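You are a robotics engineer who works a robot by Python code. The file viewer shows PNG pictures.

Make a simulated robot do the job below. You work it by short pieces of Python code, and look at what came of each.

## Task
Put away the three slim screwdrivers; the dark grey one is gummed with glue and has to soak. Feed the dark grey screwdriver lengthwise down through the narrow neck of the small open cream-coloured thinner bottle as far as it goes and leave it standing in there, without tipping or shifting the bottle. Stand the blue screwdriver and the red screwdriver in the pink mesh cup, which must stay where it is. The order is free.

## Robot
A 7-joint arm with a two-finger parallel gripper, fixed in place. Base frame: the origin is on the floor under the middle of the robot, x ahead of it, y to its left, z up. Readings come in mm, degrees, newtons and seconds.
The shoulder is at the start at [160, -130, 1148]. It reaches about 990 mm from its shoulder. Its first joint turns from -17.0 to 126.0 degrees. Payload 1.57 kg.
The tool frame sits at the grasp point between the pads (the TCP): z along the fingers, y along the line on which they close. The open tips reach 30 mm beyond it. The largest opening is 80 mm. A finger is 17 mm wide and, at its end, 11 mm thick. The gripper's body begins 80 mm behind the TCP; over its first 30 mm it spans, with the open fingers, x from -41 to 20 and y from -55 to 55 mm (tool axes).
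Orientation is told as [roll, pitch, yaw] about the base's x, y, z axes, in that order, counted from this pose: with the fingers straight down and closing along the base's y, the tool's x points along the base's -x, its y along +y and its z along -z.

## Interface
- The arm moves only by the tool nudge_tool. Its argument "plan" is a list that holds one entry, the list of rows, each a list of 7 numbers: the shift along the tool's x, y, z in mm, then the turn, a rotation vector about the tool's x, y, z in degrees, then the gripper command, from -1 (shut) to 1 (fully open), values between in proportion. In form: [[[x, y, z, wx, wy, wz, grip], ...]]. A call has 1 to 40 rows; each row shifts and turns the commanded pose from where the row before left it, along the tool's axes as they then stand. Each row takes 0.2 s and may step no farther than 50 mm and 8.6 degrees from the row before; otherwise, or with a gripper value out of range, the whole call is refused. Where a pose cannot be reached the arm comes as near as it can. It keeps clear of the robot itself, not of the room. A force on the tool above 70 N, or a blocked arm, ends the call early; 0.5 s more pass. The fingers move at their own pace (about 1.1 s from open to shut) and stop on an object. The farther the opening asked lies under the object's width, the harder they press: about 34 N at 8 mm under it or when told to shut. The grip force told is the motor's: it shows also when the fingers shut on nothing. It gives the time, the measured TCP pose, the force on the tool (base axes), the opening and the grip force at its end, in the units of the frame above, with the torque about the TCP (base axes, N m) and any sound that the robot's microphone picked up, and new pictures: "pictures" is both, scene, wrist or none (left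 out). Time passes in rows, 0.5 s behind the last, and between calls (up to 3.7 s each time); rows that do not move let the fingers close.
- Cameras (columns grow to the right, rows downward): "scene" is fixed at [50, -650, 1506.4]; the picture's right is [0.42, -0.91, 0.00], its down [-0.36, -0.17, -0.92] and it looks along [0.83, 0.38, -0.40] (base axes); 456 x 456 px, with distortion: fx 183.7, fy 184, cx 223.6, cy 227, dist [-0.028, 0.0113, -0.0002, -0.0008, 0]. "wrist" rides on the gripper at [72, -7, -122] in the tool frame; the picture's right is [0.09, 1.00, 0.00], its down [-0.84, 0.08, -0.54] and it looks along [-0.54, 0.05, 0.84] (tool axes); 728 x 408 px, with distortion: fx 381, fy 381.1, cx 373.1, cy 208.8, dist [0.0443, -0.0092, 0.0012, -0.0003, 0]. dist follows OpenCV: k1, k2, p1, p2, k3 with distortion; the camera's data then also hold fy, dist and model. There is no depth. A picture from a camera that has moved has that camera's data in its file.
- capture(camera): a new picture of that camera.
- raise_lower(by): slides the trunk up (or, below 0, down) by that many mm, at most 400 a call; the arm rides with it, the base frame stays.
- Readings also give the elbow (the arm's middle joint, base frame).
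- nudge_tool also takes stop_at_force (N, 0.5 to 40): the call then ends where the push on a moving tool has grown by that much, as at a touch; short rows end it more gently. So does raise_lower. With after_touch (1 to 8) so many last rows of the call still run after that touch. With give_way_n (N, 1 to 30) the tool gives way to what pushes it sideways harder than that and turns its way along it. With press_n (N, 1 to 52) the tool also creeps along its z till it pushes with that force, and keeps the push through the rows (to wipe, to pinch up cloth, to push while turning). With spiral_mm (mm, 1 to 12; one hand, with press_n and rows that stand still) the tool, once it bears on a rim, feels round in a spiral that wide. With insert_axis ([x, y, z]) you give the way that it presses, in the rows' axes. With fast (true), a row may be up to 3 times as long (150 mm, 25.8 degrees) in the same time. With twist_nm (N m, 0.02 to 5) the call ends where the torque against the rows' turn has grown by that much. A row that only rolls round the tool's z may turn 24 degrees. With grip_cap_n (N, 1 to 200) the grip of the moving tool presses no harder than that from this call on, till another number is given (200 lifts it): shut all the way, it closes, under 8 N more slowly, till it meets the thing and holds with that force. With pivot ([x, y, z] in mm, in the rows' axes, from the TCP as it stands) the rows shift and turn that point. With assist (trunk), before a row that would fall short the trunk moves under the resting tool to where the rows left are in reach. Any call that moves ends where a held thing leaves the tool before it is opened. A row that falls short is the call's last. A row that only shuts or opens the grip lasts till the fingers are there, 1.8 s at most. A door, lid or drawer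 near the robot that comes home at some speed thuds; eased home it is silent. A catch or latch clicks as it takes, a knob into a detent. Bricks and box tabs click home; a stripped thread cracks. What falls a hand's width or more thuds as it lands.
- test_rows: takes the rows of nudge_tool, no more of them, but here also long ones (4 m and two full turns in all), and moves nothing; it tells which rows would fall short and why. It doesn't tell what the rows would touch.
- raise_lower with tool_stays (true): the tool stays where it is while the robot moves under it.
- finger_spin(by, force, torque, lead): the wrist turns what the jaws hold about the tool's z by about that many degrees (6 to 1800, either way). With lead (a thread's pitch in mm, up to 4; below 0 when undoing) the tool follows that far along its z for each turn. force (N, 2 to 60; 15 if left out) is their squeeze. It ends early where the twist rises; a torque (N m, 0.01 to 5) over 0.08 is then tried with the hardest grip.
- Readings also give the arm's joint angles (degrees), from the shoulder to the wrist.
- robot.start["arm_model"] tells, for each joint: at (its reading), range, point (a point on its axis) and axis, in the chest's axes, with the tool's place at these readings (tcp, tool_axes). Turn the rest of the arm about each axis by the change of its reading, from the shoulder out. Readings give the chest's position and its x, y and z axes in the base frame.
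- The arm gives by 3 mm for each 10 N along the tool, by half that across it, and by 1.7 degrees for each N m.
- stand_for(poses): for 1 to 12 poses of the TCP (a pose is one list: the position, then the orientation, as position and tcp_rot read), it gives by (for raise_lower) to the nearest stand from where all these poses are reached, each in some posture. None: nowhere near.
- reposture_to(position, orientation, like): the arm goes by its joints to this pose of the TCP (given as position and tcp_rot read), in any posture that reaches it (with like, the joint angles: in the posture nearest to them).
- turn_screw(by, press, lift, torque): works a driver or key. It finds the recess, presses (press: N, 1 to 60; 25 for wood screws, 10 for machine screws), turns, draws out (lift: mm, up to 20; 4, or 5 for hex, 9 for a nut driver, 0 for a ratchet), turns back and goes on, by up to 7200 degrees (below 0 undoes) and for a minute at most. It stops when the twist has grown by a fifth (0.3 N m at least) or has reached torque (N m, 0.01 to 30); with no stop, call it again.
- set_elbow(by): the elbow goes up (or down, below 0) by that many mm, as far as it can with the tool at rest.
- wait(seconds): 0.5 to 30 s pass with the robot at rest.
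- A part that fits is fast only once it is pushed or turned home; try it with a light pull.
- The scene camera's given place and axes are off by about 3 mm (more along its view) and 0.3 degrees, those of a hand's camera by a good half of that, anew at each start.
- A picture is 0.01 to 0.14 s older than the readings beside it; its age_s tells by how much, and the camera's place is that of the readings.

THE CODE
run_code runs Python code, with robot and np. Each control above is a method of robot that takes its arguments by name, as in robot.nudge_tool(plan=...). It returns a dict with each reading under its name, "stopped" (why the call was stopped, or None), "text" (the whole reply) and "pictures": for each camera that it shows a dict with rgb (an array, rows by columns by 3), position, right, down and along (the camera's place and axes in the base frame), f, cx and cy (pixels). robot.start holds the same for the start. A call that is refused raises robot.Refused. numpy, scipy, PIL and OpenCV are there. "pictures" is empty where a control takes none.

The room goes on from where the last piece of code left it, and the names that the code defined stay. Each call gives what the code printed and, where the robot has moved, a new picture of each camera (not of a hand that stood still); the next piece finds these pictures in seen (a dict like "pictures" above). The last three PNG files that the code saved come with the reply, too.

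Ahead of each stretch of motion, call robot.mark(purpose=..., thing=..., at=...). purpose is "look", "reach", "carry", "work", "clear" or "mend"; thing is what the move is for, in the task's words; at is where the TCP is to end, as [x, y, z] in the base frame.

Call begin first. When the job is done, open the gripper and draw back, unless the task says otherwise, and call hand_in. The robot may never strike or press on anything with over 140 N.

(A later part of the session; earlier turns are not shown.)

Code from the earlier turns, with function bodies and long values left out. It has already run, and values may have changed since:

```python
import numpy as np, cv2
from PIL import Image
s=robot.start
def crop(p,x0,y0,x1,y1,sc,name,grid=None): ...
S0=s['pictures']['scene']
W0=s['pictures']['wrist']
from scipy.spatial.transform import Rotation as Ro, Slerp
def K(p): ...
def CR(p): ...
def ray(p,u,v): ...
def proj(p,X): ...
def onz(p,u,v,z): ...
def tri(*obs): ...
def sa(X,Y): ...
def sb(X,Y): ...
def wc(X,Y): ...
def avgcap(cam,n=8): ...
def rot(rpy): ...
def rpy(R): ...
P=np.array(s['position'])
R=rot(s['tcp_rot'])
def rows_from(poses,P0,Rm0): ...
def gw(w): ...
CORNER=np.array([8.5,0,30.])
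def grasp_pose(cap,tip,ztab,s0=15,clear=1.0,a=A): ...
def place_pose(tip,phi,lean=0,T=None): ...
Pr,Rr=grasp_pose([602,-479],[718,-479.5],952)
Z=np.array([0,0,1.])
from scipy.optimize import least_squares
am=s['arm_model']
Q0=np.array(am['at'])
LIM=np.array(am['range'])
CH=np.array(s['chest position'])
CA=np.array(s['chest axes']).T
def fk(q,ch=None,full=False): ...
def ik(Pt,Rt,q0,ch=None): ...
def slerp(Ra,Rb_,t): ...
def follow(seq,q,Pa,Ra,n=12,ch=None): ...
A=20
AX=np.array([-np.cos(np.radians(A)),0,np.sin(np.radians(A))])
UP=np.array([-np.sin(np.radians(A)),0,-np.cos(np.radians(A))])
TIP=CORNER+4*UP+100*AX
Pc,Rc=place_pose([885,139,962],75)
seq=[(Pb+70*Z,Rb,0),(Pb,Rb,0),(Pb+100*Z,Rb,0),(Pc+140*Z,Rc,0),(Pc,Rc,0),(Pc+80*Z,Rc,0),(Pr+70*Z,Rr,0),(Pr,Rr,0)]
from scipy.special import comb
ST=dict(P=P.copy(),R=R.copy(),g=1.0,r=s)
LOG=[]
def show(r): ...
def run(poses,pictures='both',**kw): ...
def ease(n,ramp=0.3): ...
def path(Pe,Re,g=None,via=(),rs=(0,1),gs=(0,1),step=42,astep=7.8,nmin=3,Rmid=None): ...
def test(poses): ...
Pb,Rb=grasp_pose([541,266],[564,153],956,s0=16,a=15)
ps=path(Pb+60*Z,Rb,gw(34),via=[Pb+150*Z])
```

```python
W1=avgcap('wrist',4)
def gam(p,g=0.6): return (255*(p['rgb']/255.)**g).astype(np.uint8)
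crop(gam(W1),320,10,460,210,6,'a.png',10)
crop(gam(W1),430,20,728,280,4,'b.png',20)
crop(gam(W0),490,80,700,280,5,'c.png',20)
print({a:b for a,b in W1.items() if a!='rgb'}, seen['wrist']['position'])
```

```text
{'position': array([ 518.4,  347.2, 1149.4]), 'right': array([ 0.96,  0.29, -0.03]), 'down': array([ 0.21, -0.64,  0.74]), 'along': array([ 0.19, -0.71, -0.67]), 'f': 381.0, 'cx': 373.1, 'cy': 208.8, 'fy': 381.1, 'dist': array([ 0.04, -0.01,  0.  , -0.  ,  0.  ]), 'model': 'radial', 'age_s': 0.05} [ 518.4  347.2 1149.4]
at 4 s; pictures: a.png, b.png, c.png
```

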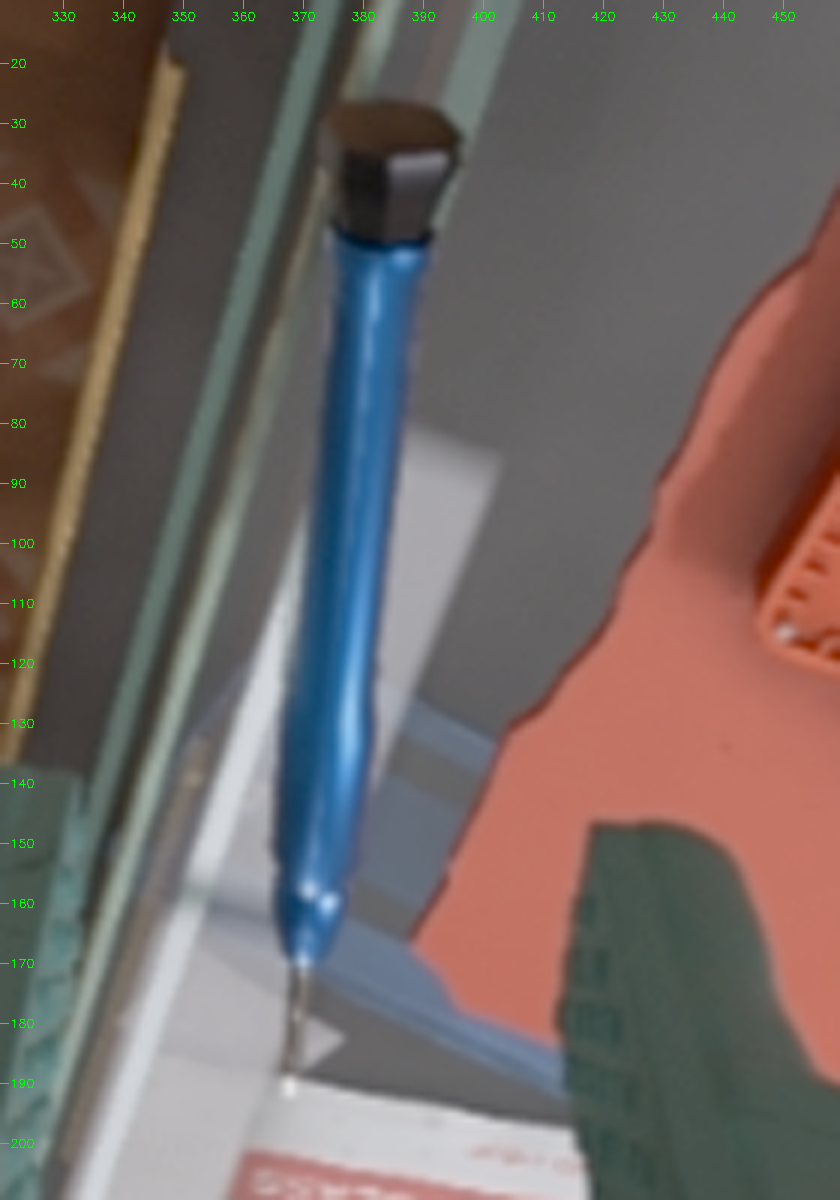

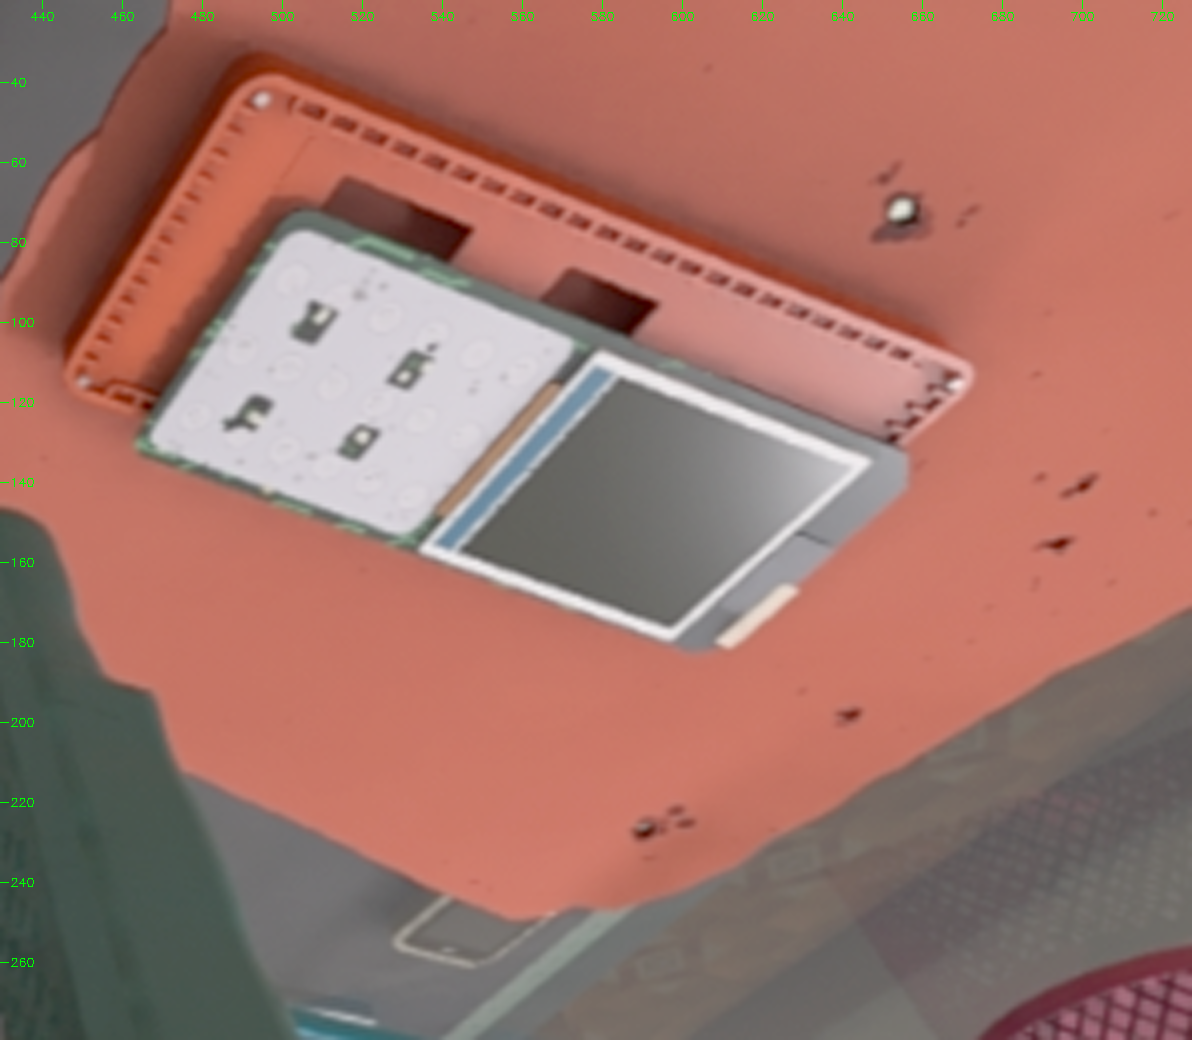

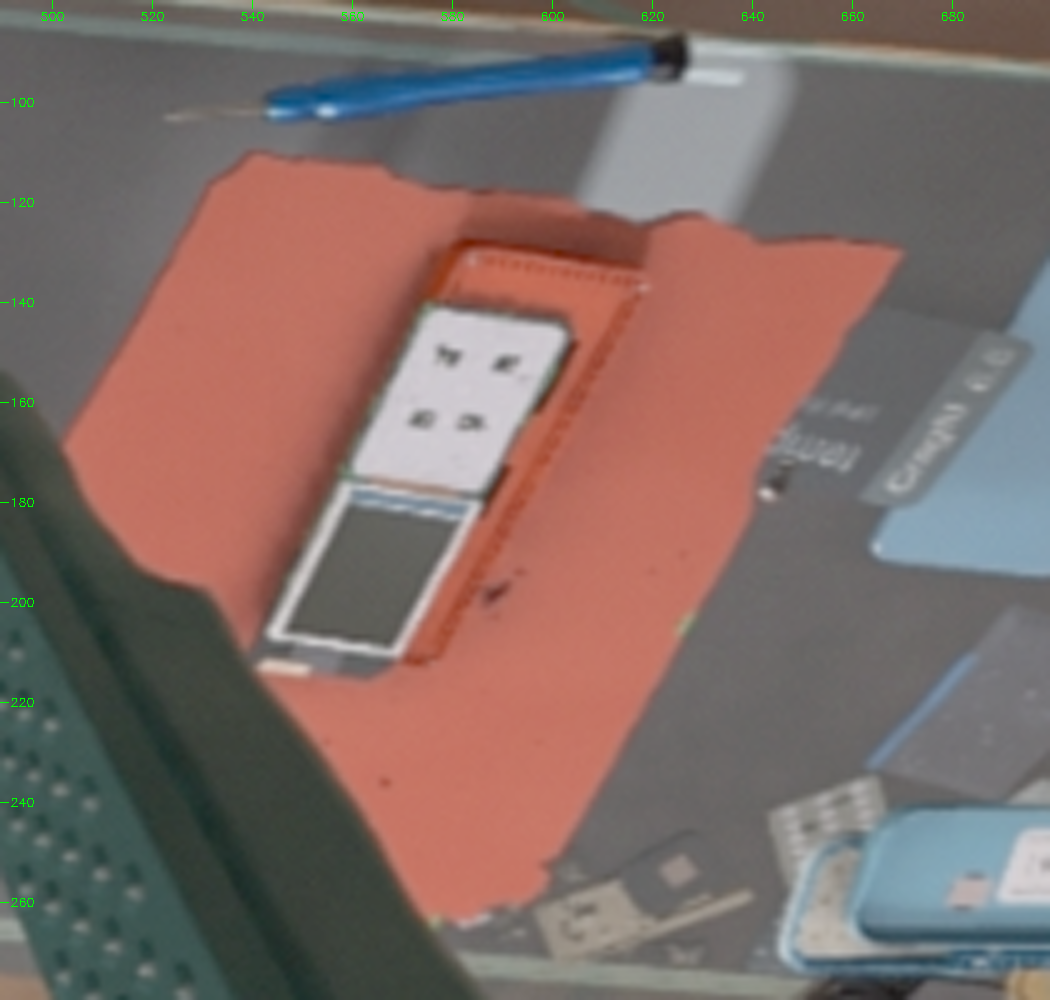

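```python
bcap,e=tri((W0,626.3,90.7),(W1,384.7,30.5));print(bcap,e)
print(tri((W0,619.5,92),(W1,383,48)))
print(tri((W0,543,101.5),(W1,369.8,169)))
btip,e=tri((W0,522.3,103),(W1,367.6,191.3));print(btip,e,np.linalg.norm(btip-bcap))
print('mat',tri((W0,539.5,110),(W1,388,166.5)),tri((W0,588.3,198.5),(W1,654.5,74)),tri((W0,566,112.5),(W1,403,132)))
for a,b in [((447,356),(250,413)),((506,363),(314,323)),((422,419),(358,441)),((470,423),(408,370))]:
    print(tri((W0,490+a[0]/5-.5,80+a[1]/5-.5),(W1,430+b[0]/4-.5,20+b[1]/4-.5)))
for (u0,u1,v) in [(373,396.5,32),(375,391.5,48),(374.3,388.5,70),(367,382,132),(365.3,379,152)]:
    a=onz(W1,u0,v,957);b=onz(W1,u1,v,957);print(v,np.linalg.norm(a-b),np.linalg.norm((a+b)/2-bcap))
```

```text
[541.9  269.26 955.14] [0.1, 0.1]
(array([543.59, 261.34, 956.61]), [0.1, 0.1])
(array([561.03, 179.1 , 955.43]), [0.5, 0.5])
[565.61 156.38 953.63] [0.2, 0.2] 115.34654285305658
mat (array([573.13, 180.84, 950.3 ]), [0.2, 0.2]) (array([688.48, 287.27, 950.64]), [0.1, 0.1]) (array([572.8 , 212.36, 952.05]), [0.3, 0.3])
(array([616.27, 240.71, 961.88]), [0.1, 0.1])
(array([617.14, 256.09, 961.5 ]), [0.2, 0.2])
(array([633.53, 241.06, 961.97]), [0.1, 0.1])
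(array([633.58, 253.48, 961.8 ]), [0.0, 0.0])
32 11.603225032242444 1.8632650342128274
48 8.412021294850597 8.169357038144094
70 7.577071999019722 19.87355736970133
132 9.20759148529472 60.12725258228847
152 8.83496050941406 75.85646383259345
at 4 s; pictures: none, as the robot has not moved
```

```python
Pb,Rb=grasp_pose(bcap,btip,950,s0=13,clear=0.7,a=15)
ps=path(Pb,Rb,step=20)
if test(ps):
    robot.mark(purpose='reach',thing='blue screwdriver',at=Pb.tolist())
    r=run(ps,stop_at_force=4)
print('corner',ST['P']+ST['R']@CORNER)
crop(gam(W1),660,240,728,400,6,'b.png',10)
crop(gam(r['pictures']['wrist']),280,80,480,320,4,'a.png',10)
```

```text
6 every row is in reach
{'stopped': None, 'time_s': 7.0, 'position': [543.2, 256.4, 983.0], 'tcp_rot': [-0.2, -14.8, -78.4], 'force': [-0.9, 0.4, 0.3], 'wrist_torque': [-0.01, 0.02, -0.06], 'gripper_width': 34.9, 'grasp_force': 0.0, 'joint angles': [-13.7, 57.7, 59.0, 93.3, -58.1, 76.9, 168.3], 'elbow': [494.6, -13.6, 1345.8]}
{"joints allow a turn about the tool's z of": [0.0, -350.0]}
err [-1.47  0.3   1.12] [ 0.16  0.23 -0.31]
corner [542.99 256.92 951.82]
at 7 s; pictures: scene, wrist, b.png, a.png
```

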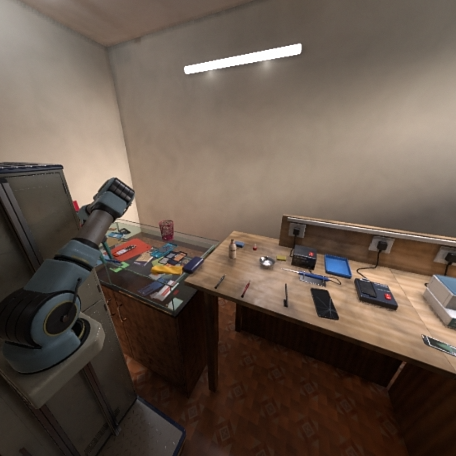

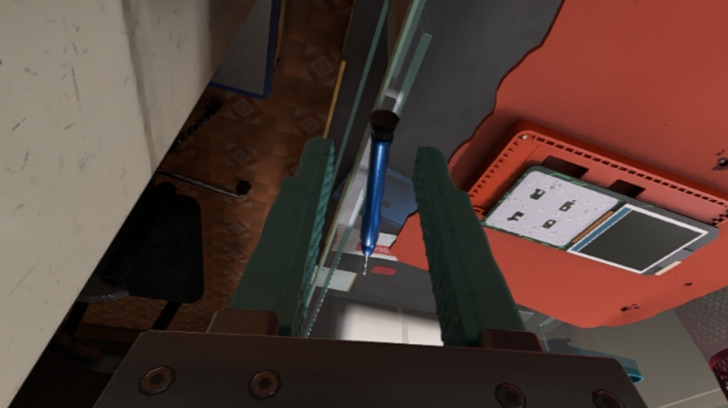

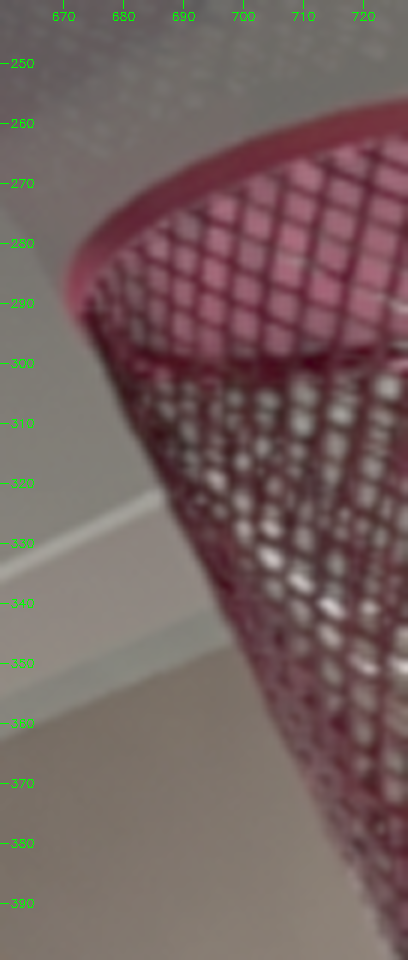

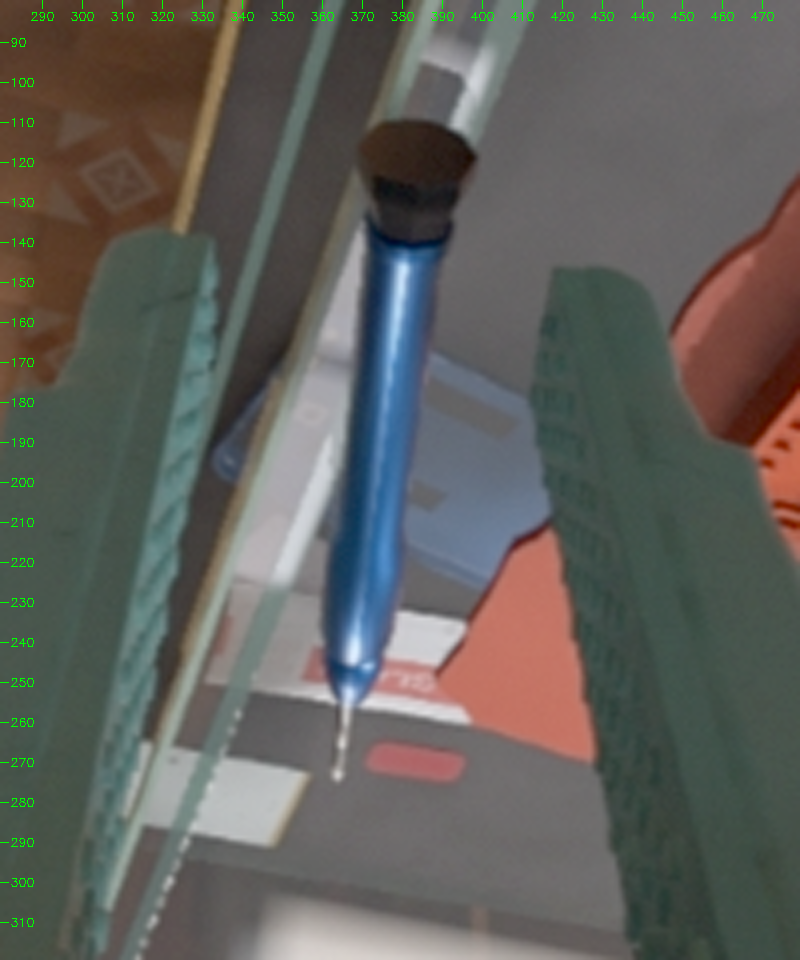

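```python
W2=r['pictures']['wrist']
print(tri((W0,626.3,90.7),(W1,384.7,30.5),(W2,383.5,117)),tri((W0,522.3,103),(W1,367.6,191.3),(W2,363.8,274)))
r=run([(Pb,Rb,gw(24)),(Pb,Rb,-1)],grip_cap_n=18)
print('corner',ST['P']+ST['R']@CORNER)
crop(gam(r['pictures']['wrist']),280,80,480,320,4,'a.png',10)
def fitcircle(obs,x0,fixz=None):
    th=np.linspace(0,2*np.pi,1440)
    def f(x):
        z=x[2] if fixz is None else fixz
        c=np.c_[x[0]+x[3]*np.cos(th),x[1]+x[3]*np.sin(th),np.full_like(th,z)];out=[]
        for p,pts in obs:
            q=proj(p,c)
            for uv in pts:
                i=np.argmin(np.linalg.norm(q[:-1]-uv,axis=1));t=q[i+1]-q[i];t/=np.linalg.norm(t);d=np.array(uv)-q[i];out.append(t[0]*d[1]-t[1]*d[0])
        return np.array(out)
    o=least_squares(f,x0,diff_step=1e-5);return o.x,o.fun
rimobs=[(W0,[(443,345),(450,340.5),(460,337.5),(471,336.7),(483,338.3),(492,342.5),(498,348)]),(W1,[(671.5,288),(675,281),(685,272.5),(700,265.5),(715,261),(726,259),(684,299),(700,301),(720,299.5)]),(S0,[sb(632,145),sb(748,135),sb(695,122)])]
print(fitcircle(rimobs,[895,143,1060,42.]))
print(fitcircle([(W0,[(431.5,299),(437,289.5),(446,284.5),(457,282.5),(468,285.5),(475,293),(452,315.5),(440,313.5),(467,312)])],[895,143,951,35.],fixz=951.5))
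```

```text
(array([542.04, 269.71, 954.16]), [0.2, 0.8, 0.7]) (array([565.74, 156.54, 952.88]), [0.3, 0.6, 0.6])
{'stopped': None, 'time_s': 8.4, 'position': [546.1, 254.2, 981.6], 'tcp_rot': [0.1, -15.3, -78.1], 'force': [0.0, 0.0, 0.0], 'wrist_torque': [-0.01, 0.01, 0.0], 'gripper_width': 9.1, 'grasp_force': 16.1, 'joint angles': [-14.0, 57.6, 58.6, 93.1, -58.4, 77.0, 168.0], 'elbow': [490.4, -13.8, 1346.2]}
{"joints allow a turn about the tool's z of": [0.0, -350.0]}
err [ 1.43 -1.9  -0.28] [-0.27 -0.16  0.06]
corner [546.09 254.49 950.42]
(array([2049.72,  106.78,  760.08,  837.73]), array([ -9.58,  -3.96,   0.86,   3.96,   5.26,   3.6 ,   0.06,   9.84,
        13.08,  13.7 ,  10.52,   5.68,   1.24,  -6.59, -18.07, -28.78,
         6.16,  -8.39,  -1.64]))
(array([899.36, 143.63, 951.16,  37.75]), array([-0.47,  0.01,  0.16,  0.58,  0.11, -0.61, -0.05,  0.24,  0.39]))
at 8 s; pictures: scene, wrist, a.png
```

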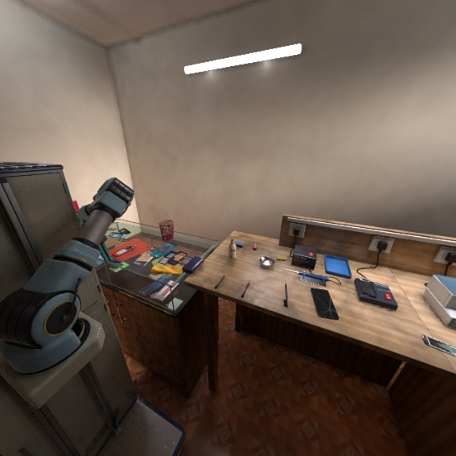

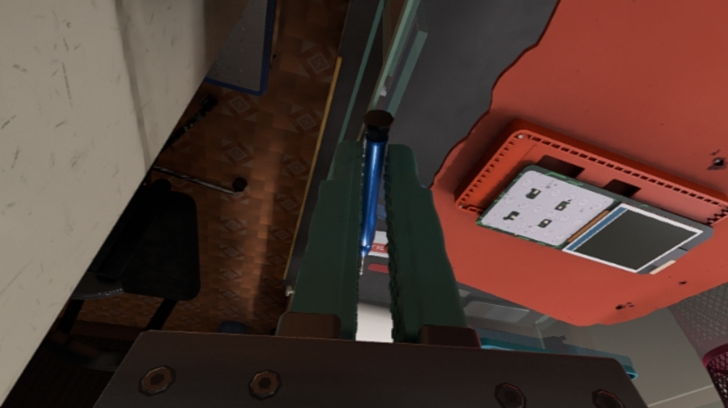

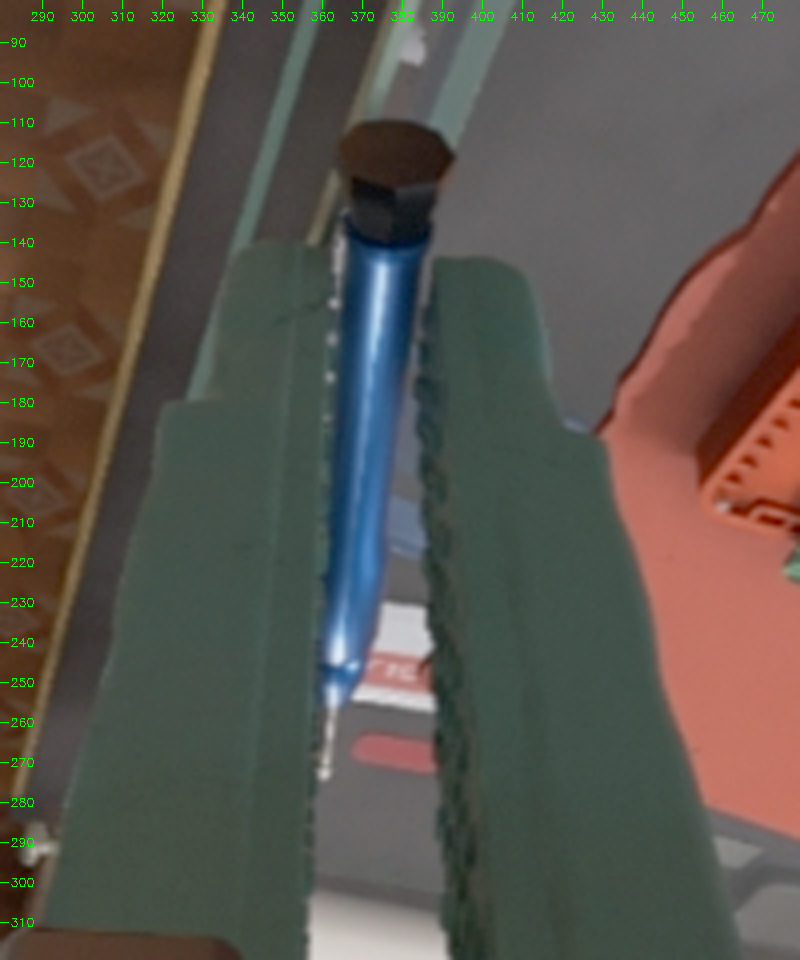

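```python
W3=r['pictures']['wrist']
tipb=ST['R'].T@(onz(W3,360.3,273.5,953.5)-ST['P']);capb=ST['R'].T@(onz(W3,378,117,955)-ST['P']);print(tipb,capb,np.linalg.norm(tipb-capb))
def fitcircle(obs,x0,fixz=None,w=None):
    def f(x):
        z=x[2] if fixz is None else fixz;out=[]
        for k,(p,pts) in enumerate(obs):
            for uv in pts:
                X=onz(p,*uv,z);d=X[:2]-x[:2];n=np.linalg.norm(d)
                g=[np.linalg.norm(onz(p,uv[0]+a,uv[1]+b,z)[:2]-x[:2])-n for a,b in((.05,0),(0,.05))]
                out.append((n-x[3])/(np.hypot(*g)/.05)*(1 if w is None else w[k]))
        return np.array(out)
    o=least_squares(f,x0);return o.x,o.fun
print(fitcircle(rimobs[:2],[899,143,1075,42.]))
for z in (1055,1065,1075,1085): print(z,fitcircle(rimobs[:1],[899,143,z,42.],fixz=z)[0],(proj(S0,[899.4,143.6,z])-[79.5,204.5])*8)
print((proj(S0,[899.4,143.6,951])-[79.5,204.5])*8)
```

```text
[-88.45  -0.49  53.33] [22.44 -0.86 21.44] 115.38673603587564
(array([929.74, 175.94, 951.65,  73.69]), array([  6.1 ,  -0.13,  -4.73,  -5.24,  -1.09,   5.92,  13.08,   9.81,
         7.44,   2.96,  -2.67,  -7.8 , -11.69,   1.58,  -5.53, -12.24]))
1055 [ 909.47  145.66 1033.23   47.31] [702.2  153.22]
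1065 [ 896.1   140.59 1065.     45.96] [700.71 141.78]
1075 [ 882.74  135.52 1063.99   44.61] [699.21 130.25]
1085 [ 869.37  130.44 1085.     43.26] [697.7  118.66]
[717.22 267.92]
at 8 s; pictures: none, as the robot has not moved
```

```python
def circ(c,r_,n=90):
    th=np.linspace(0,2*np.pi,n);return np.c_[c[0]+r_*np.cos(th),c[1]+r_*np.sin(th),np.full(n,c[2])]
def overlay(p,curves,box,sc,name,g=0.7,grid=10):
    x0,y0,x1,y1=box;crop(gam(p,g),*box,sc,name,grid);im=np.array(Image.open(name))
    for c in curves:
        q=(np.atleast_2d(proj(p,c))-[x0,y0]+.5)*sc
        if len(q)==1: cv2.drawMarker(im,tuple(int(round(a)) for a in q[0]),(0,255,255),cv2.MARKER_CROSS,12,1)
        else: cv2.polylines(im,[q.round().astype(np.int32)],False,(255,255,0),1)
    Image.fromarray(im).save(name)
cv=[circ([899,142,1062],46),circ([899.4,143.6,951.5],37.7)]
overlay(W1,cv,(620,220,728,408),5,'a.png');overlay(S0,cv,(140,205,190,255),14,'b.png')
def fitcircle(obs,x0,fixz=None):
    th=np.linspace(0,2*np.pi,1440);x0=np.array(x0,float)
    def f(dx):
        x=x0+dx;z=x[2] if fixz is None else fixz
        c=np.c_[x[0]+x[3]*np.cos(th),x[1]+x[3]*np.sin(th),np.full_like(th,z)];out=[]
        for p,pts in obs:
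            q=proj(p,c)
            for uv in pts:
                i=np.argmin(np.linalg.norm(q[:-1]-uv,axis=1));t=q[i+1]-q[i];t/=np.linalg.norm(t);d=np.array(uv)-q[i];out.append(t[0]*d[1]-t[1]*d[0])
        return np.r_[out,0.02*dx]
    o=least_squares(f,np.zeros(4),jac=lambda x:np.array([(f(x+e*.02)-f(x-e*.02))/.04 for e in np.eye(4)]).T);return x0+o.x,o.fun[:-4]
print(fitcircle(rimobs[:2],[899,142,1062,46.]))
```

```text
(array([885.79, 174.63, 988.71,  74.84]), array([  7.87,   0.77,  -5.2 ,  -7.45,  -5.19,   0.73,   7.69,   6.55,
        10.17,  12.11,  11.4 ,   9.46,   7.31,  -9.74, -20.08, -27.87]))
at 8 s; pictures: a.png, b.png
```

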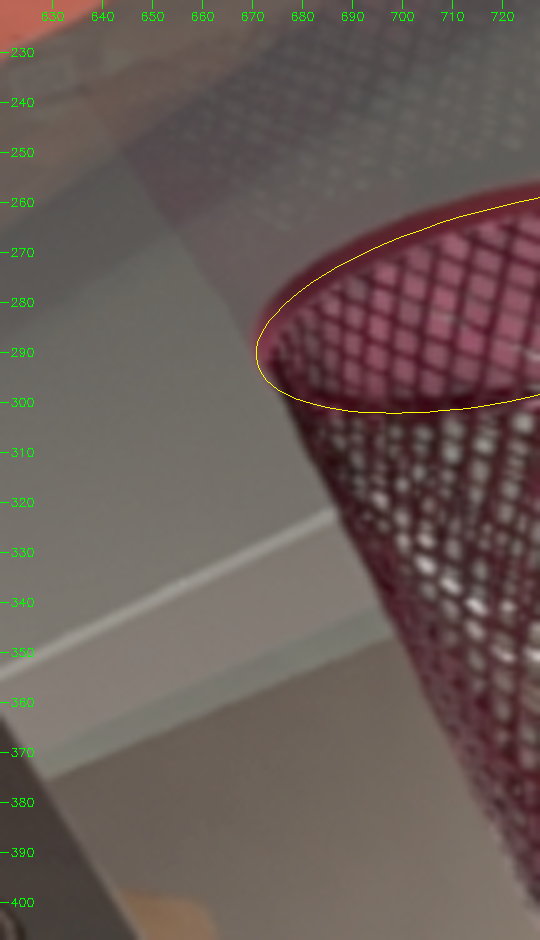

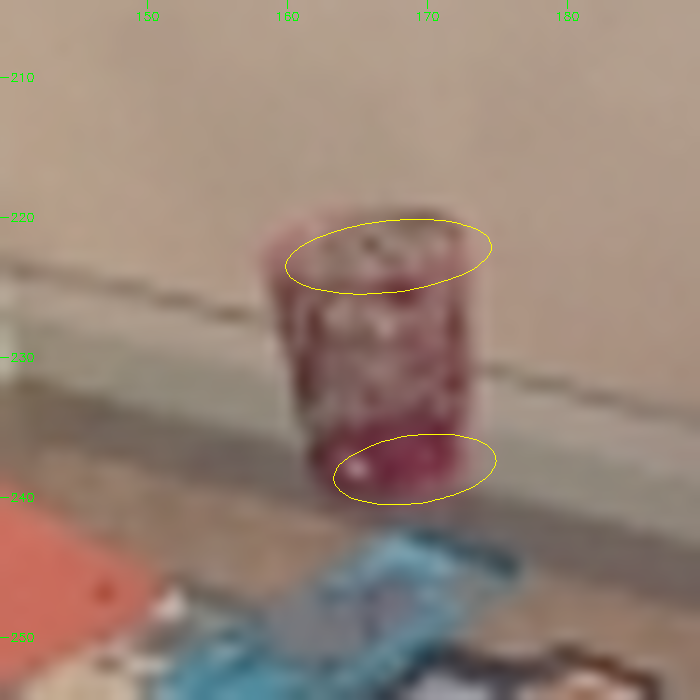

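```python
CUP=np.array([899,143.,953])
def cup_pose(tip_t,cap_t,phi,lean,h0=-8,side=0,dz=0):
    ax=(tip_t-cap_t)/np.linalg.norm(tip_t-cap_t);a=np.degrees(np.arctan2(ax[2],-ax[0]))
    R=rot([0,90-a-lean,phi-180]);d=np.array([np.cos(np.radians(phi)),np.sin(np.radians(phi)),0])
    return CUP+h0*d+side*np.cross(Z,d)+dz*Z-R@tip_t,R
Pc,Rc=cup_pose(tipb,capb,75,19.5)
ps=path(Pc+140*Z,Rc,via=[ST['P']+[0,0,170],Pc+[-130,20,190]],rs=(0.08,0.95))
for p,r_,g in ps: print(p.round(),(p+r_@tipb).round())
if test(ps+[(Pc,Rc,-1)]):
    robot.mark(purpose='carry',thing='blue screwdriver',at=Pc.tolist())
    r=run(ps)
    W4=r['pictures']['wrist']
    overlay(W4,cv+[[ST['P']+ST['R']@tipb],[ST['P']+ST['R']@capb]],(200,80,550,408),3,'a.png',grid=20)
```

```text
[546. 254. 990.] [566. 157. 962.]
[ 549.  253. 1015.] [569. 156. 987.]
[ 559.  249. 1050.] [ 578.  152. 1020.]
[ 577.  242. 1085.] [ 594.  147. 1048.]
[ 601.  233. 1115.] [ 614.  142. 1068.]
[ 625.  224. 1138.] [ 635.  139. 1080.]
[ 649.  215. 1156.] [ 656.  138. 1088.]
[ 674.  206. 1171.] [ 678.  138. 1094.]
[ 700.  197. 1184.] [ 702.  139. 1098.]
[ 728.  188. 1194.] [ 728.  141. 1102.]
[ 758.  178. 1202.] [ 757.  143. 1105.]
[ 794.  167. 1208.] [ 792.  144. 1107.]
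[ 833.  157. 1209.] [ 830.  144. 1107.]
[ 867.  149. 1205.] [ 865.  141. 1102.]
[ 891.  144. 1199.] [ 889.  137. 1096.]
[ 899.  143. 1196.] [ 897.  135. 1093.]
17 every row is in reach
{'stopped': None, 'time_s': 12.2, 'position': [898.9, 144.8, 1195.9], 'tcp_rot': [0.4, 54.3, -104.7], 'force': [-0.7, 0.1, 0.2], 'wrist_torque': [0.01, 0.0, -0.04], 'gripper_width': 9.1, 'grasp_force': 15.9, 'joint angles': [16.8, 73.7, 89.2, 51.2, -39.4, 58.5, 132.4], 'elbow': [541.7, -207.3, 1259.7]}
{"joints allow a turn about the tool's z of": [70.0, -310.0]}
err [-0.58  1.9  -0.07] [-0.21 -0.19 -0.03]
at 12 s; pictures: scene, wrist, a.png
```

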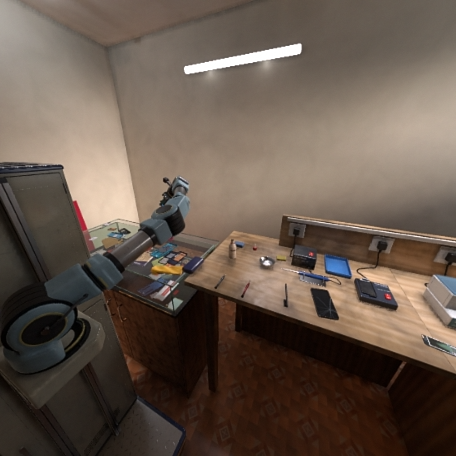

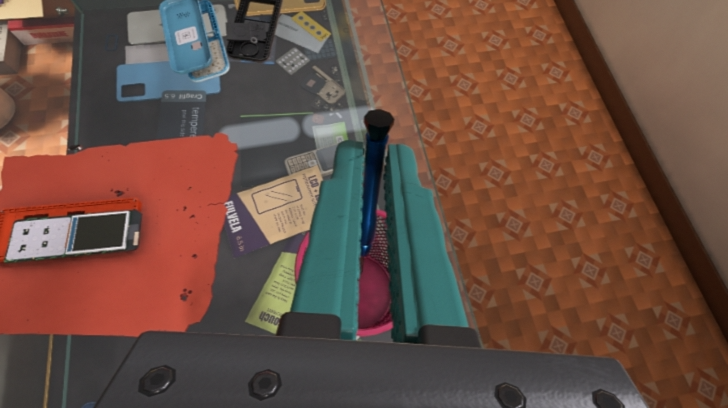

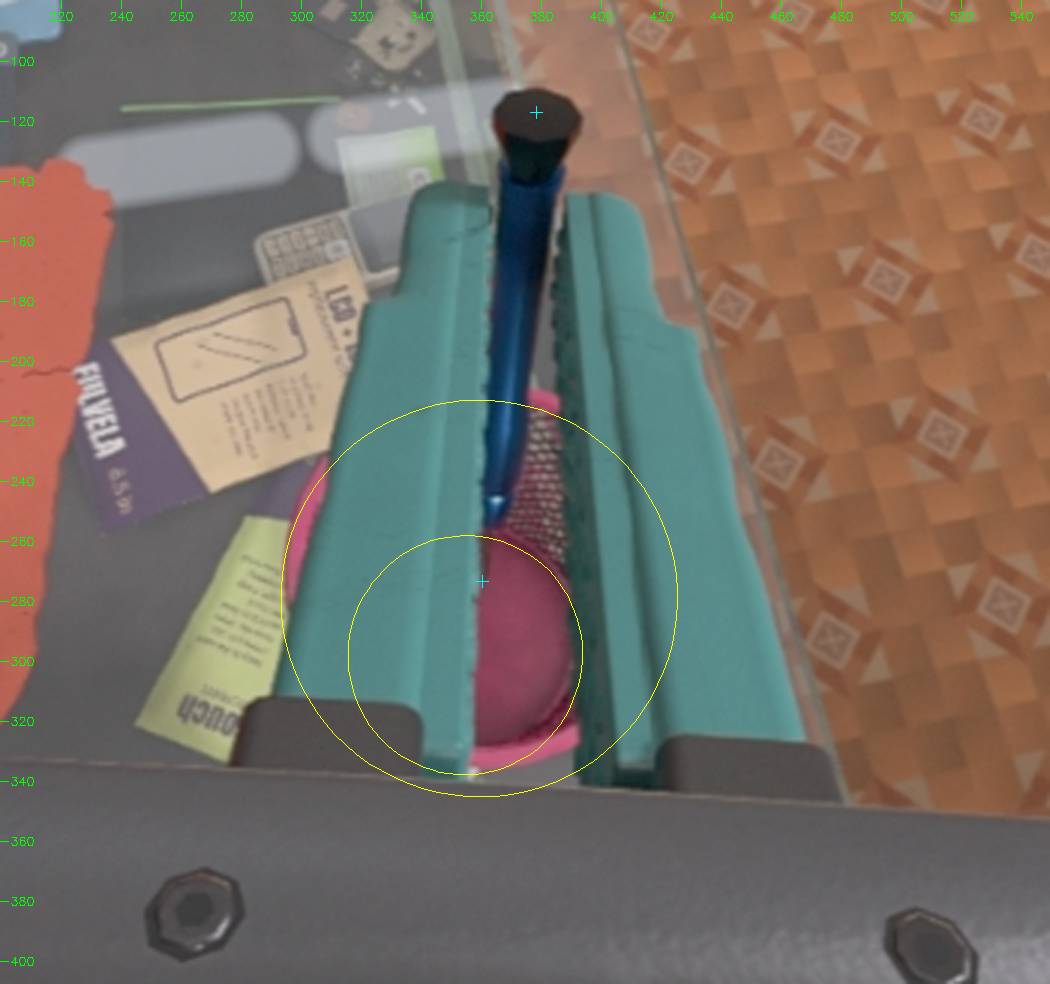

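```python
def z3(X,Y): return (200+X/3-.5,80+Y/3-.5)
o4=[z3(535,398),z3(555,401),z3(322,472),z3(303,520),z3(291,585),z3(480,757),z3(525,754),z3(572,736)]
x,e=fitcircle([rimobs[0],(W4,o4)],[899,146,1060,43.]);print(x,e)
baseW0=[(431.5,299),(437,289.5),(446,284.5),(457,282.5),(468,285.5),(475,293),(452,315.5),(440,313.5),(467,312)]
print(fitcircle([(W0,baseW0),rimobs[1]],[899,143,951,37.]))
```

```text
[ 900.63  147.63 1058.94   44.23] [ 2.16  1.7   0.7  -0.3  -1.01 -1.79 -1.79 -0.26  1.08  0.7  -0.38  1.02
 -1.01 -0.29 -0.21]
(array([900.43, 144.02, 950.4 ,  37.76]), array([-0.45,  0.02,  0.16,  0.59,  0.13, -0.56, -0.  ,  0.29,  0.45,
       -0.14,  0.16,  0.6 ,  0.29, -0.16, -0.72, -0.57,  0.  ,  0.48]))
at 12 s; pictures: none, as the robot has not moved
```

```python
CUP=np.array([900.5,146.3,953])
Pc,Rc=cup_pose(tipb,capb,75,19.5)
robot.mark(purpose='carry',thing='blue screwdriver',at=Pc.tolist())
r=run(path(Pc+12*Z,Rc,step=32),pictures='wrist')
W5=r['pictures']['wrist']
if not r['stopped']:
    r=run(path(Pc,Rc,step=4),stop_at_force=2)
print('tip',ST['P']+ST['R']@tipb)
W6=r['pictures']['wrist']
cv=[circ([*CUP[:2],1059],43.5),circ([*CUP[:2],951],37.7)]
overlay(W6,cv+[[ST['P']+ST['R']@tipb],[ST['P']+ST['R']@capb]],(200,60,550,388),3,'a.png',grid=20)
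```

```text
{'stopped': None, 'time_s': 13.8, 'position': [899.1, 145.1, 1068.5], 'tcp_rot': [-0.3, 54.8, -105.2], 'force': [-0.7, 0.3, 0.2], 'wrist_torque': [0.0, -0.03, -0.02], 'gripper_width': 9.1, 'grasp_force': 16.2, 'joint angles': [19.4, 83.1, 85.7, 58.6, -42.0, 48.7, 128.3], 'elbow': [550.6, -227.0, 1191.4]}
{"joints allow a turn about the tool's z of": [80.0, -310.0]}
err [-1.88 -1.1   0.53] [0.38 0.08 0.04]
{'stopped': "stopped in row 5: the force on the tool changed by as much as was asked; the commanded pose now lies on the row's line, as far along as the tool got", 'time_s': 15.5, 'position': [901.8, 147.2, 1056.0], 'tcp_rot': [0.3, 54.3, -104.8], 'force': [0.4, 0.2, 1.5], 'wrist_torque': [-0.01, -0.03, -0.02], 'gripper_width': 9.1, 'grasp_force': 16.6, 'joint angles': [18.9, 83.6, 84.9, 58.1, -42.0, 48.2, 127.7], 'elbow': [551.2, -224.3, 1185.7]}
{"joints allow a turn about the tool's z of": [90.0, -310.0], 'stopped in row 5': "the force on the tool changed by as much as was asked; the commanded pose now lies on the row's line, as far along as the tool got"}
err [0.82 1.   0.03] [-0.19 -0.13 -0.04]
tip [899.48 139.22 953.05]
at 16 s; pictures: scene, wrist, a.png
```

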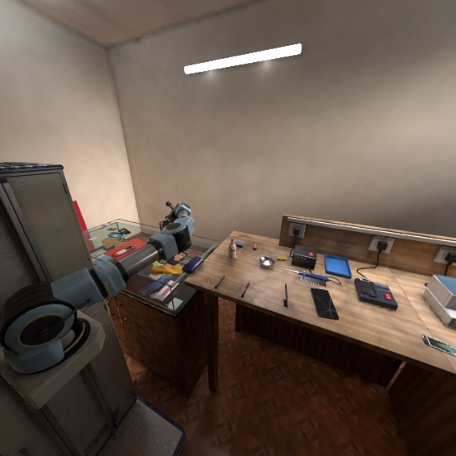

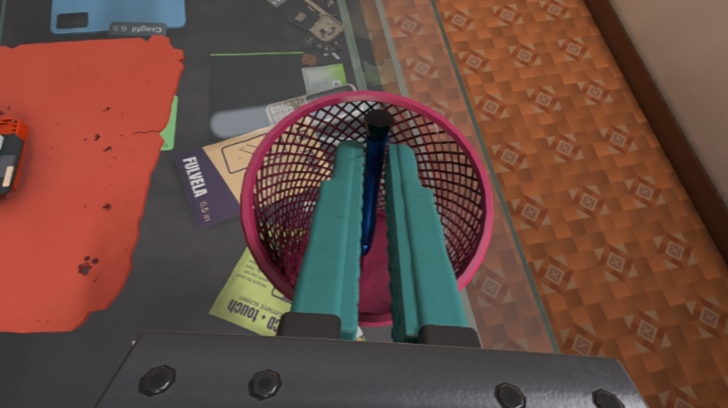

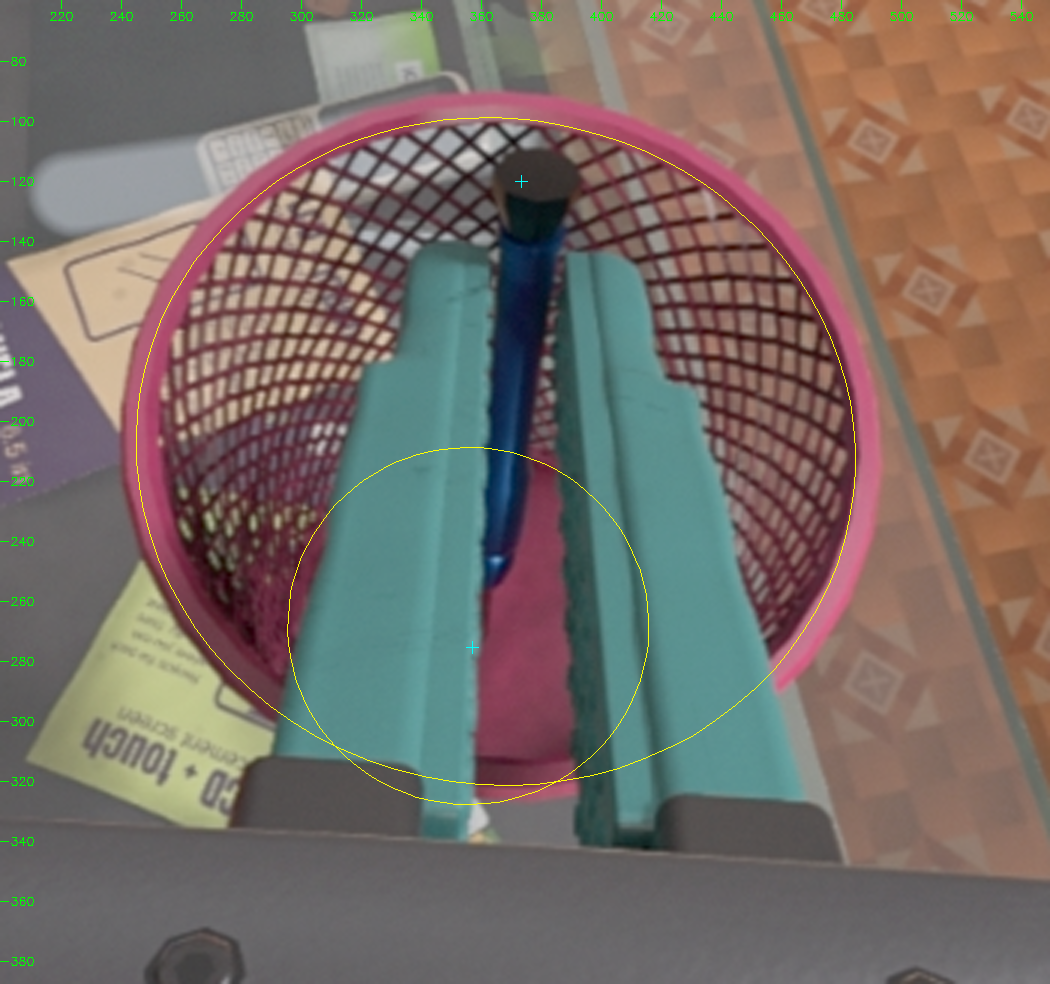

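```python
P1=ST['P'].copy();R1=ST['R'].copy()
Pe=P1-45*R1[:,2]+45*Z
robot.mark(purpose='clear',thing='blue screwdriver',at=Pe.tolist())
ST['g']=gw(18)
r=run([(P1,R1,gw(18))]*2+path(Pe,R1,via=[P1-22*R1[:,2]+4*Z],step=25))
W7=r['pictures']['wrist']
crop(gam(W7,.8),200,60,550,388,3,'a.png',20)
for q in [s]+LOG:
    w=q['pictures']['wrist'];Rq=rot(q['tcp_rot']);M=Rq.T@CR(w)
    if q is s: M0=M
    print(Rq.T@(w['position']-q['position']),Ro.from_matrix(M@M0.T).as_rotvec(degrees=True), fk(np.array(q['joint angles']),np.array(q['chest position']))[0]-q['position'],q['chest position'])
```

```text
{'stopped': None, 'time_s': 17.6, 'position': [893.0, 113.2, 1127.5], 'tcp_rot': [0.2, 54.2, -104.8], 'force': [-0.3, 0.4, -0.2], 'wrist_torque': [0.04, -0.02, 0.0], 'gripper_width': 17.9, 'grasp_force': 0.0, 'joint angles': [23.1, 78.0, 87.3, 60.3, -39.8, 52.8, 129.9], 'elbow': [539.4, -248.8, 1226.3]}
{"joints allow a turn about the tool's z of": [80.0, -310.0]}
err [0.76 1.27 0.24] [-0.08  0.08  0.08]
[  71.7    -6.71 -121.59] [0. 0. 0.] [-1.69 -1.    0.13] [159.3, -0.1, 1148.2]
[  70.35   -6.54 -123.25] [ 0.15 -0.15 -0.02] [-1.83 -0.91  1.76] [159.5, 0.3, 1147.8]
[  71.58   -7.11 -121.28] [-0.   -0.08 -0.12] [-1.61 -1.75  0.49] [159.5, 0.3, 1148.6]
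[  72.58   -7.56 -122.4 ] [-0.08 -0.07 -0.02] [-2.15  0.37  1.8 ] [159.6, 0.3, 1148.6]
[  72.6    -7.25 -123.34] [ 0.12  0.01 -0.12] [-2.35 -1.11  2.15] [159.7, -0.2, 1148.2]
[  70.08   -5.34 -120.6 ] [-0.07 -0.11 -0.02] [ 0.19 -0.    0.45] [159.8, -0.2, 1147.7]
[  73.74   -5.81 -122.24] [-0.05 -0.05 -0.13] [-0.65 -0.35  2.24] [159.7, -0.2, 1147.7]
[  71.84   -6.49 -123.34] [-0.04  0.04 -0.07] [-1.72 -1.2   1.51] [159.7, -0.2, 1147.7]
at 18 s; pictures: scene, wrist, a.png
```

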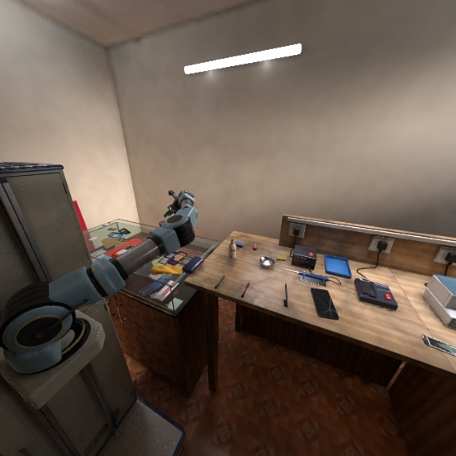

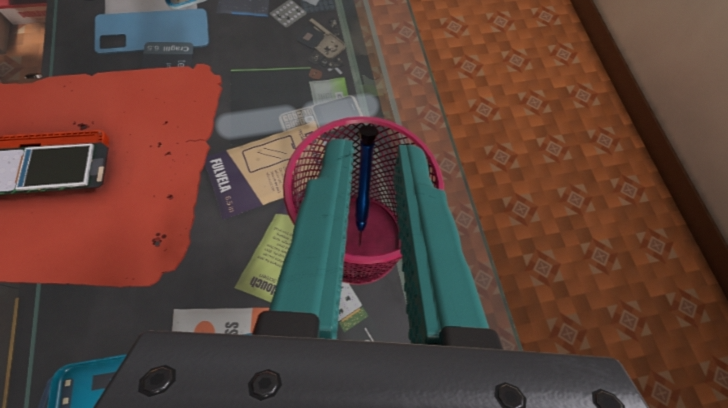

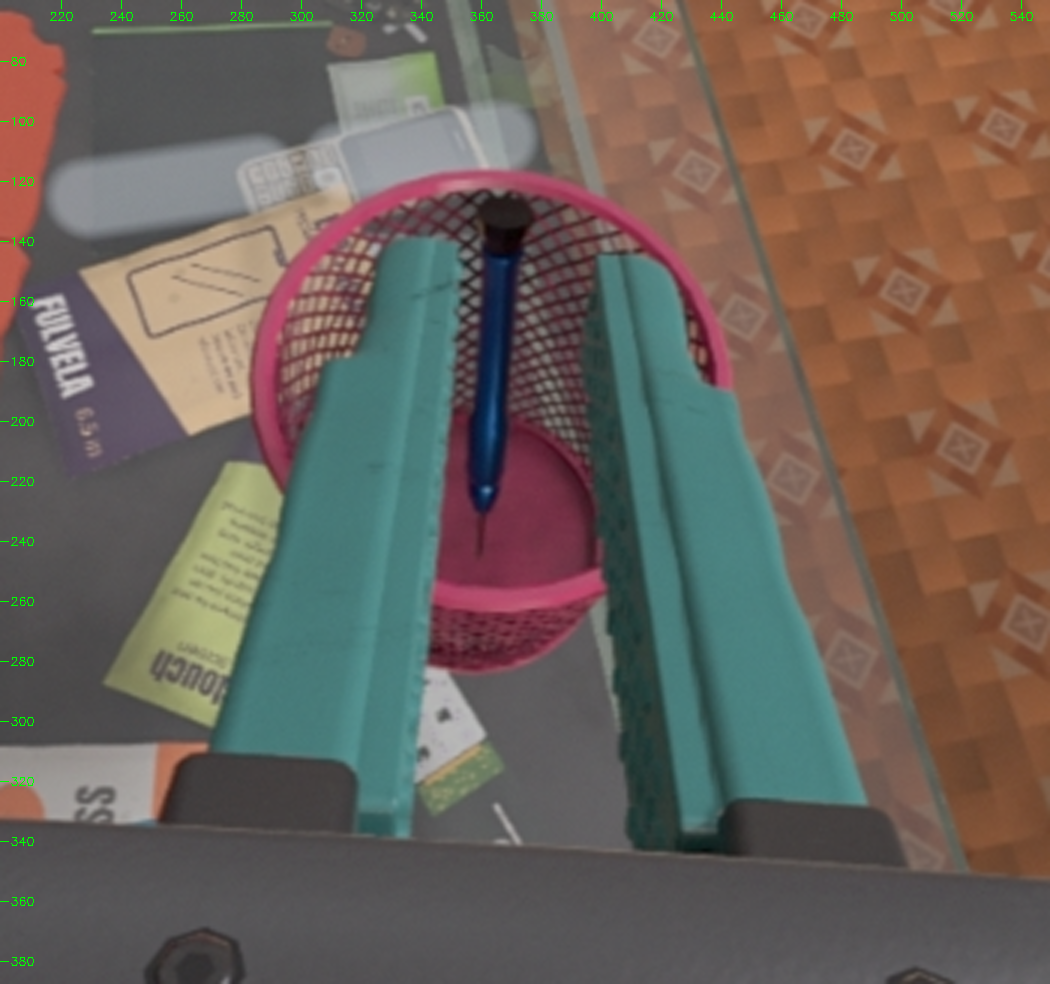

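```python
offs=[];Ms=[]
for q in [s]+LOG:
    w=q['pictures']['wrist'];pf,rf=fk(np.array(q['joint angles']),np.array(q['chest position']))
    Rq=rot(q['tcp_rot']);offs.append(Rq.T@(w['position']-q['position']));Ms.append(Rq.T@CR(w))
    print(rf.T@(w['position']-pf),Ro.from_matrix(rf.T@CR(w)@M0.T).as_rotvec(degrees=True))
COFF=np.mean(offs,0);CM=Ro.from_matrix(Ms).mean().as_matrix();print(COFF)
def tcp_from_cam(w):
    R=CR(w)@CM.T;return w['position']-R@COFF,R
for q in [s]+LOG:
    pf,rf=fk(np.array(q['joint angles']),np.array(q['chest position']))
    print(q['position'],tcp_from_cam(q['pictures']['wrist'])[0],pf)
def vcam(P,R):
    p=dict(W0);M=R@CM;p.update(position=P+R@COFF,right=M[:,0],down=M[:,1],along=M[:,2]);return p
for a in (15,25,30,35):
    Pr,Rr=grasp_pose([602,-482],[718,-482],950,a=a);Pg,Rg=grasp_pose([604,-362],[718,-362],950,a=a)
    print(a,[proj(vcam(p,Rr),[865,-322,1058]).round() for p in (Pr+150*Z,Pr+60*Z,Pr,Pg+150*Z,Pg+60*Z,Pg)])
```

```text
[  70.16   -5.58 -121.38] [ 0.09 -0.07 -0.05]
[  71.16   -4.48 -121.78] [ 0.13 -0.08  0.08]
[  72.79   -5.   -121.34] [ 0.02  0.04 -0.01]
[  72.24   -5.23 -120.49] [ 0.01 -0.05  0.07]
[  71.98   -5.34 -120.62] [ 0.08 -0.06 -0.11]
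[  69.6    -5.22 -120.44] [ 0.   -0.06  0.1 ]
[  72.34   -5.32 -120.45] [-0.08 -0.11 -0.11]
[  71.62   -5.01 -121.12] [ 0.01  0.01 -0.05]
[  71.81   -6.6  -122.25]
[512.7, -25.6, 1283.9] [ 512.71  -25.78 1283.17] [ 511.01  -26.6  1284.03]
[544.6, 251.0, 1048.2] [ 544.58  249.63 1049.7 ] [ 542.77  250.09 1049.96]
[543.2, 256.4, 983.0] [542.88 255.81 982.18] [541.59 254.65 983.49]
[546.1, 254.2, 981.6] [545.13 254.75 981.59] [543.95 254.57 983.4 ]
[898.9, 144.8, 1195.9] [ 898.03  144.76 1197.23] [ 896.55  143.69 1198.05]
[899.1, 145.1, 1068.5] [ 900.47  144.97 1066.08] [ 899.29  145.1  1068.95]
[901.8, 147.2, 1056.0] [ 903.04  148.05 1057.58] [ 901.15  146.85 1058.24]
[893.0, 113.2, 1127.5] [ 893.05  112.52 1128.26] [ 891.28  112.   1129.01]
15 [array([513., 327.]), array([538., 431.]), array([562., 528.]), array([393., 317.]), array([395., 421.]), array([396., 519.])]
25 [array([507., 283.]), array([523., 377.]), array([536., 457.]), array([394., 274.]), array([393., 368.]), array([393., 448.])]
30 [array([506., 263.]), array([517., 353.]), array([527., 426.]), array([395., 254.]), array([393., 344.]), array([392., 418.])]
35 [array([505., 242.]), array([513., 329.]), array([519., 398.]), array([396., 233.]), array([393., 321.]), array([391., 390.])]
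at 18 s; pictures: none, as the robot has not moved
```

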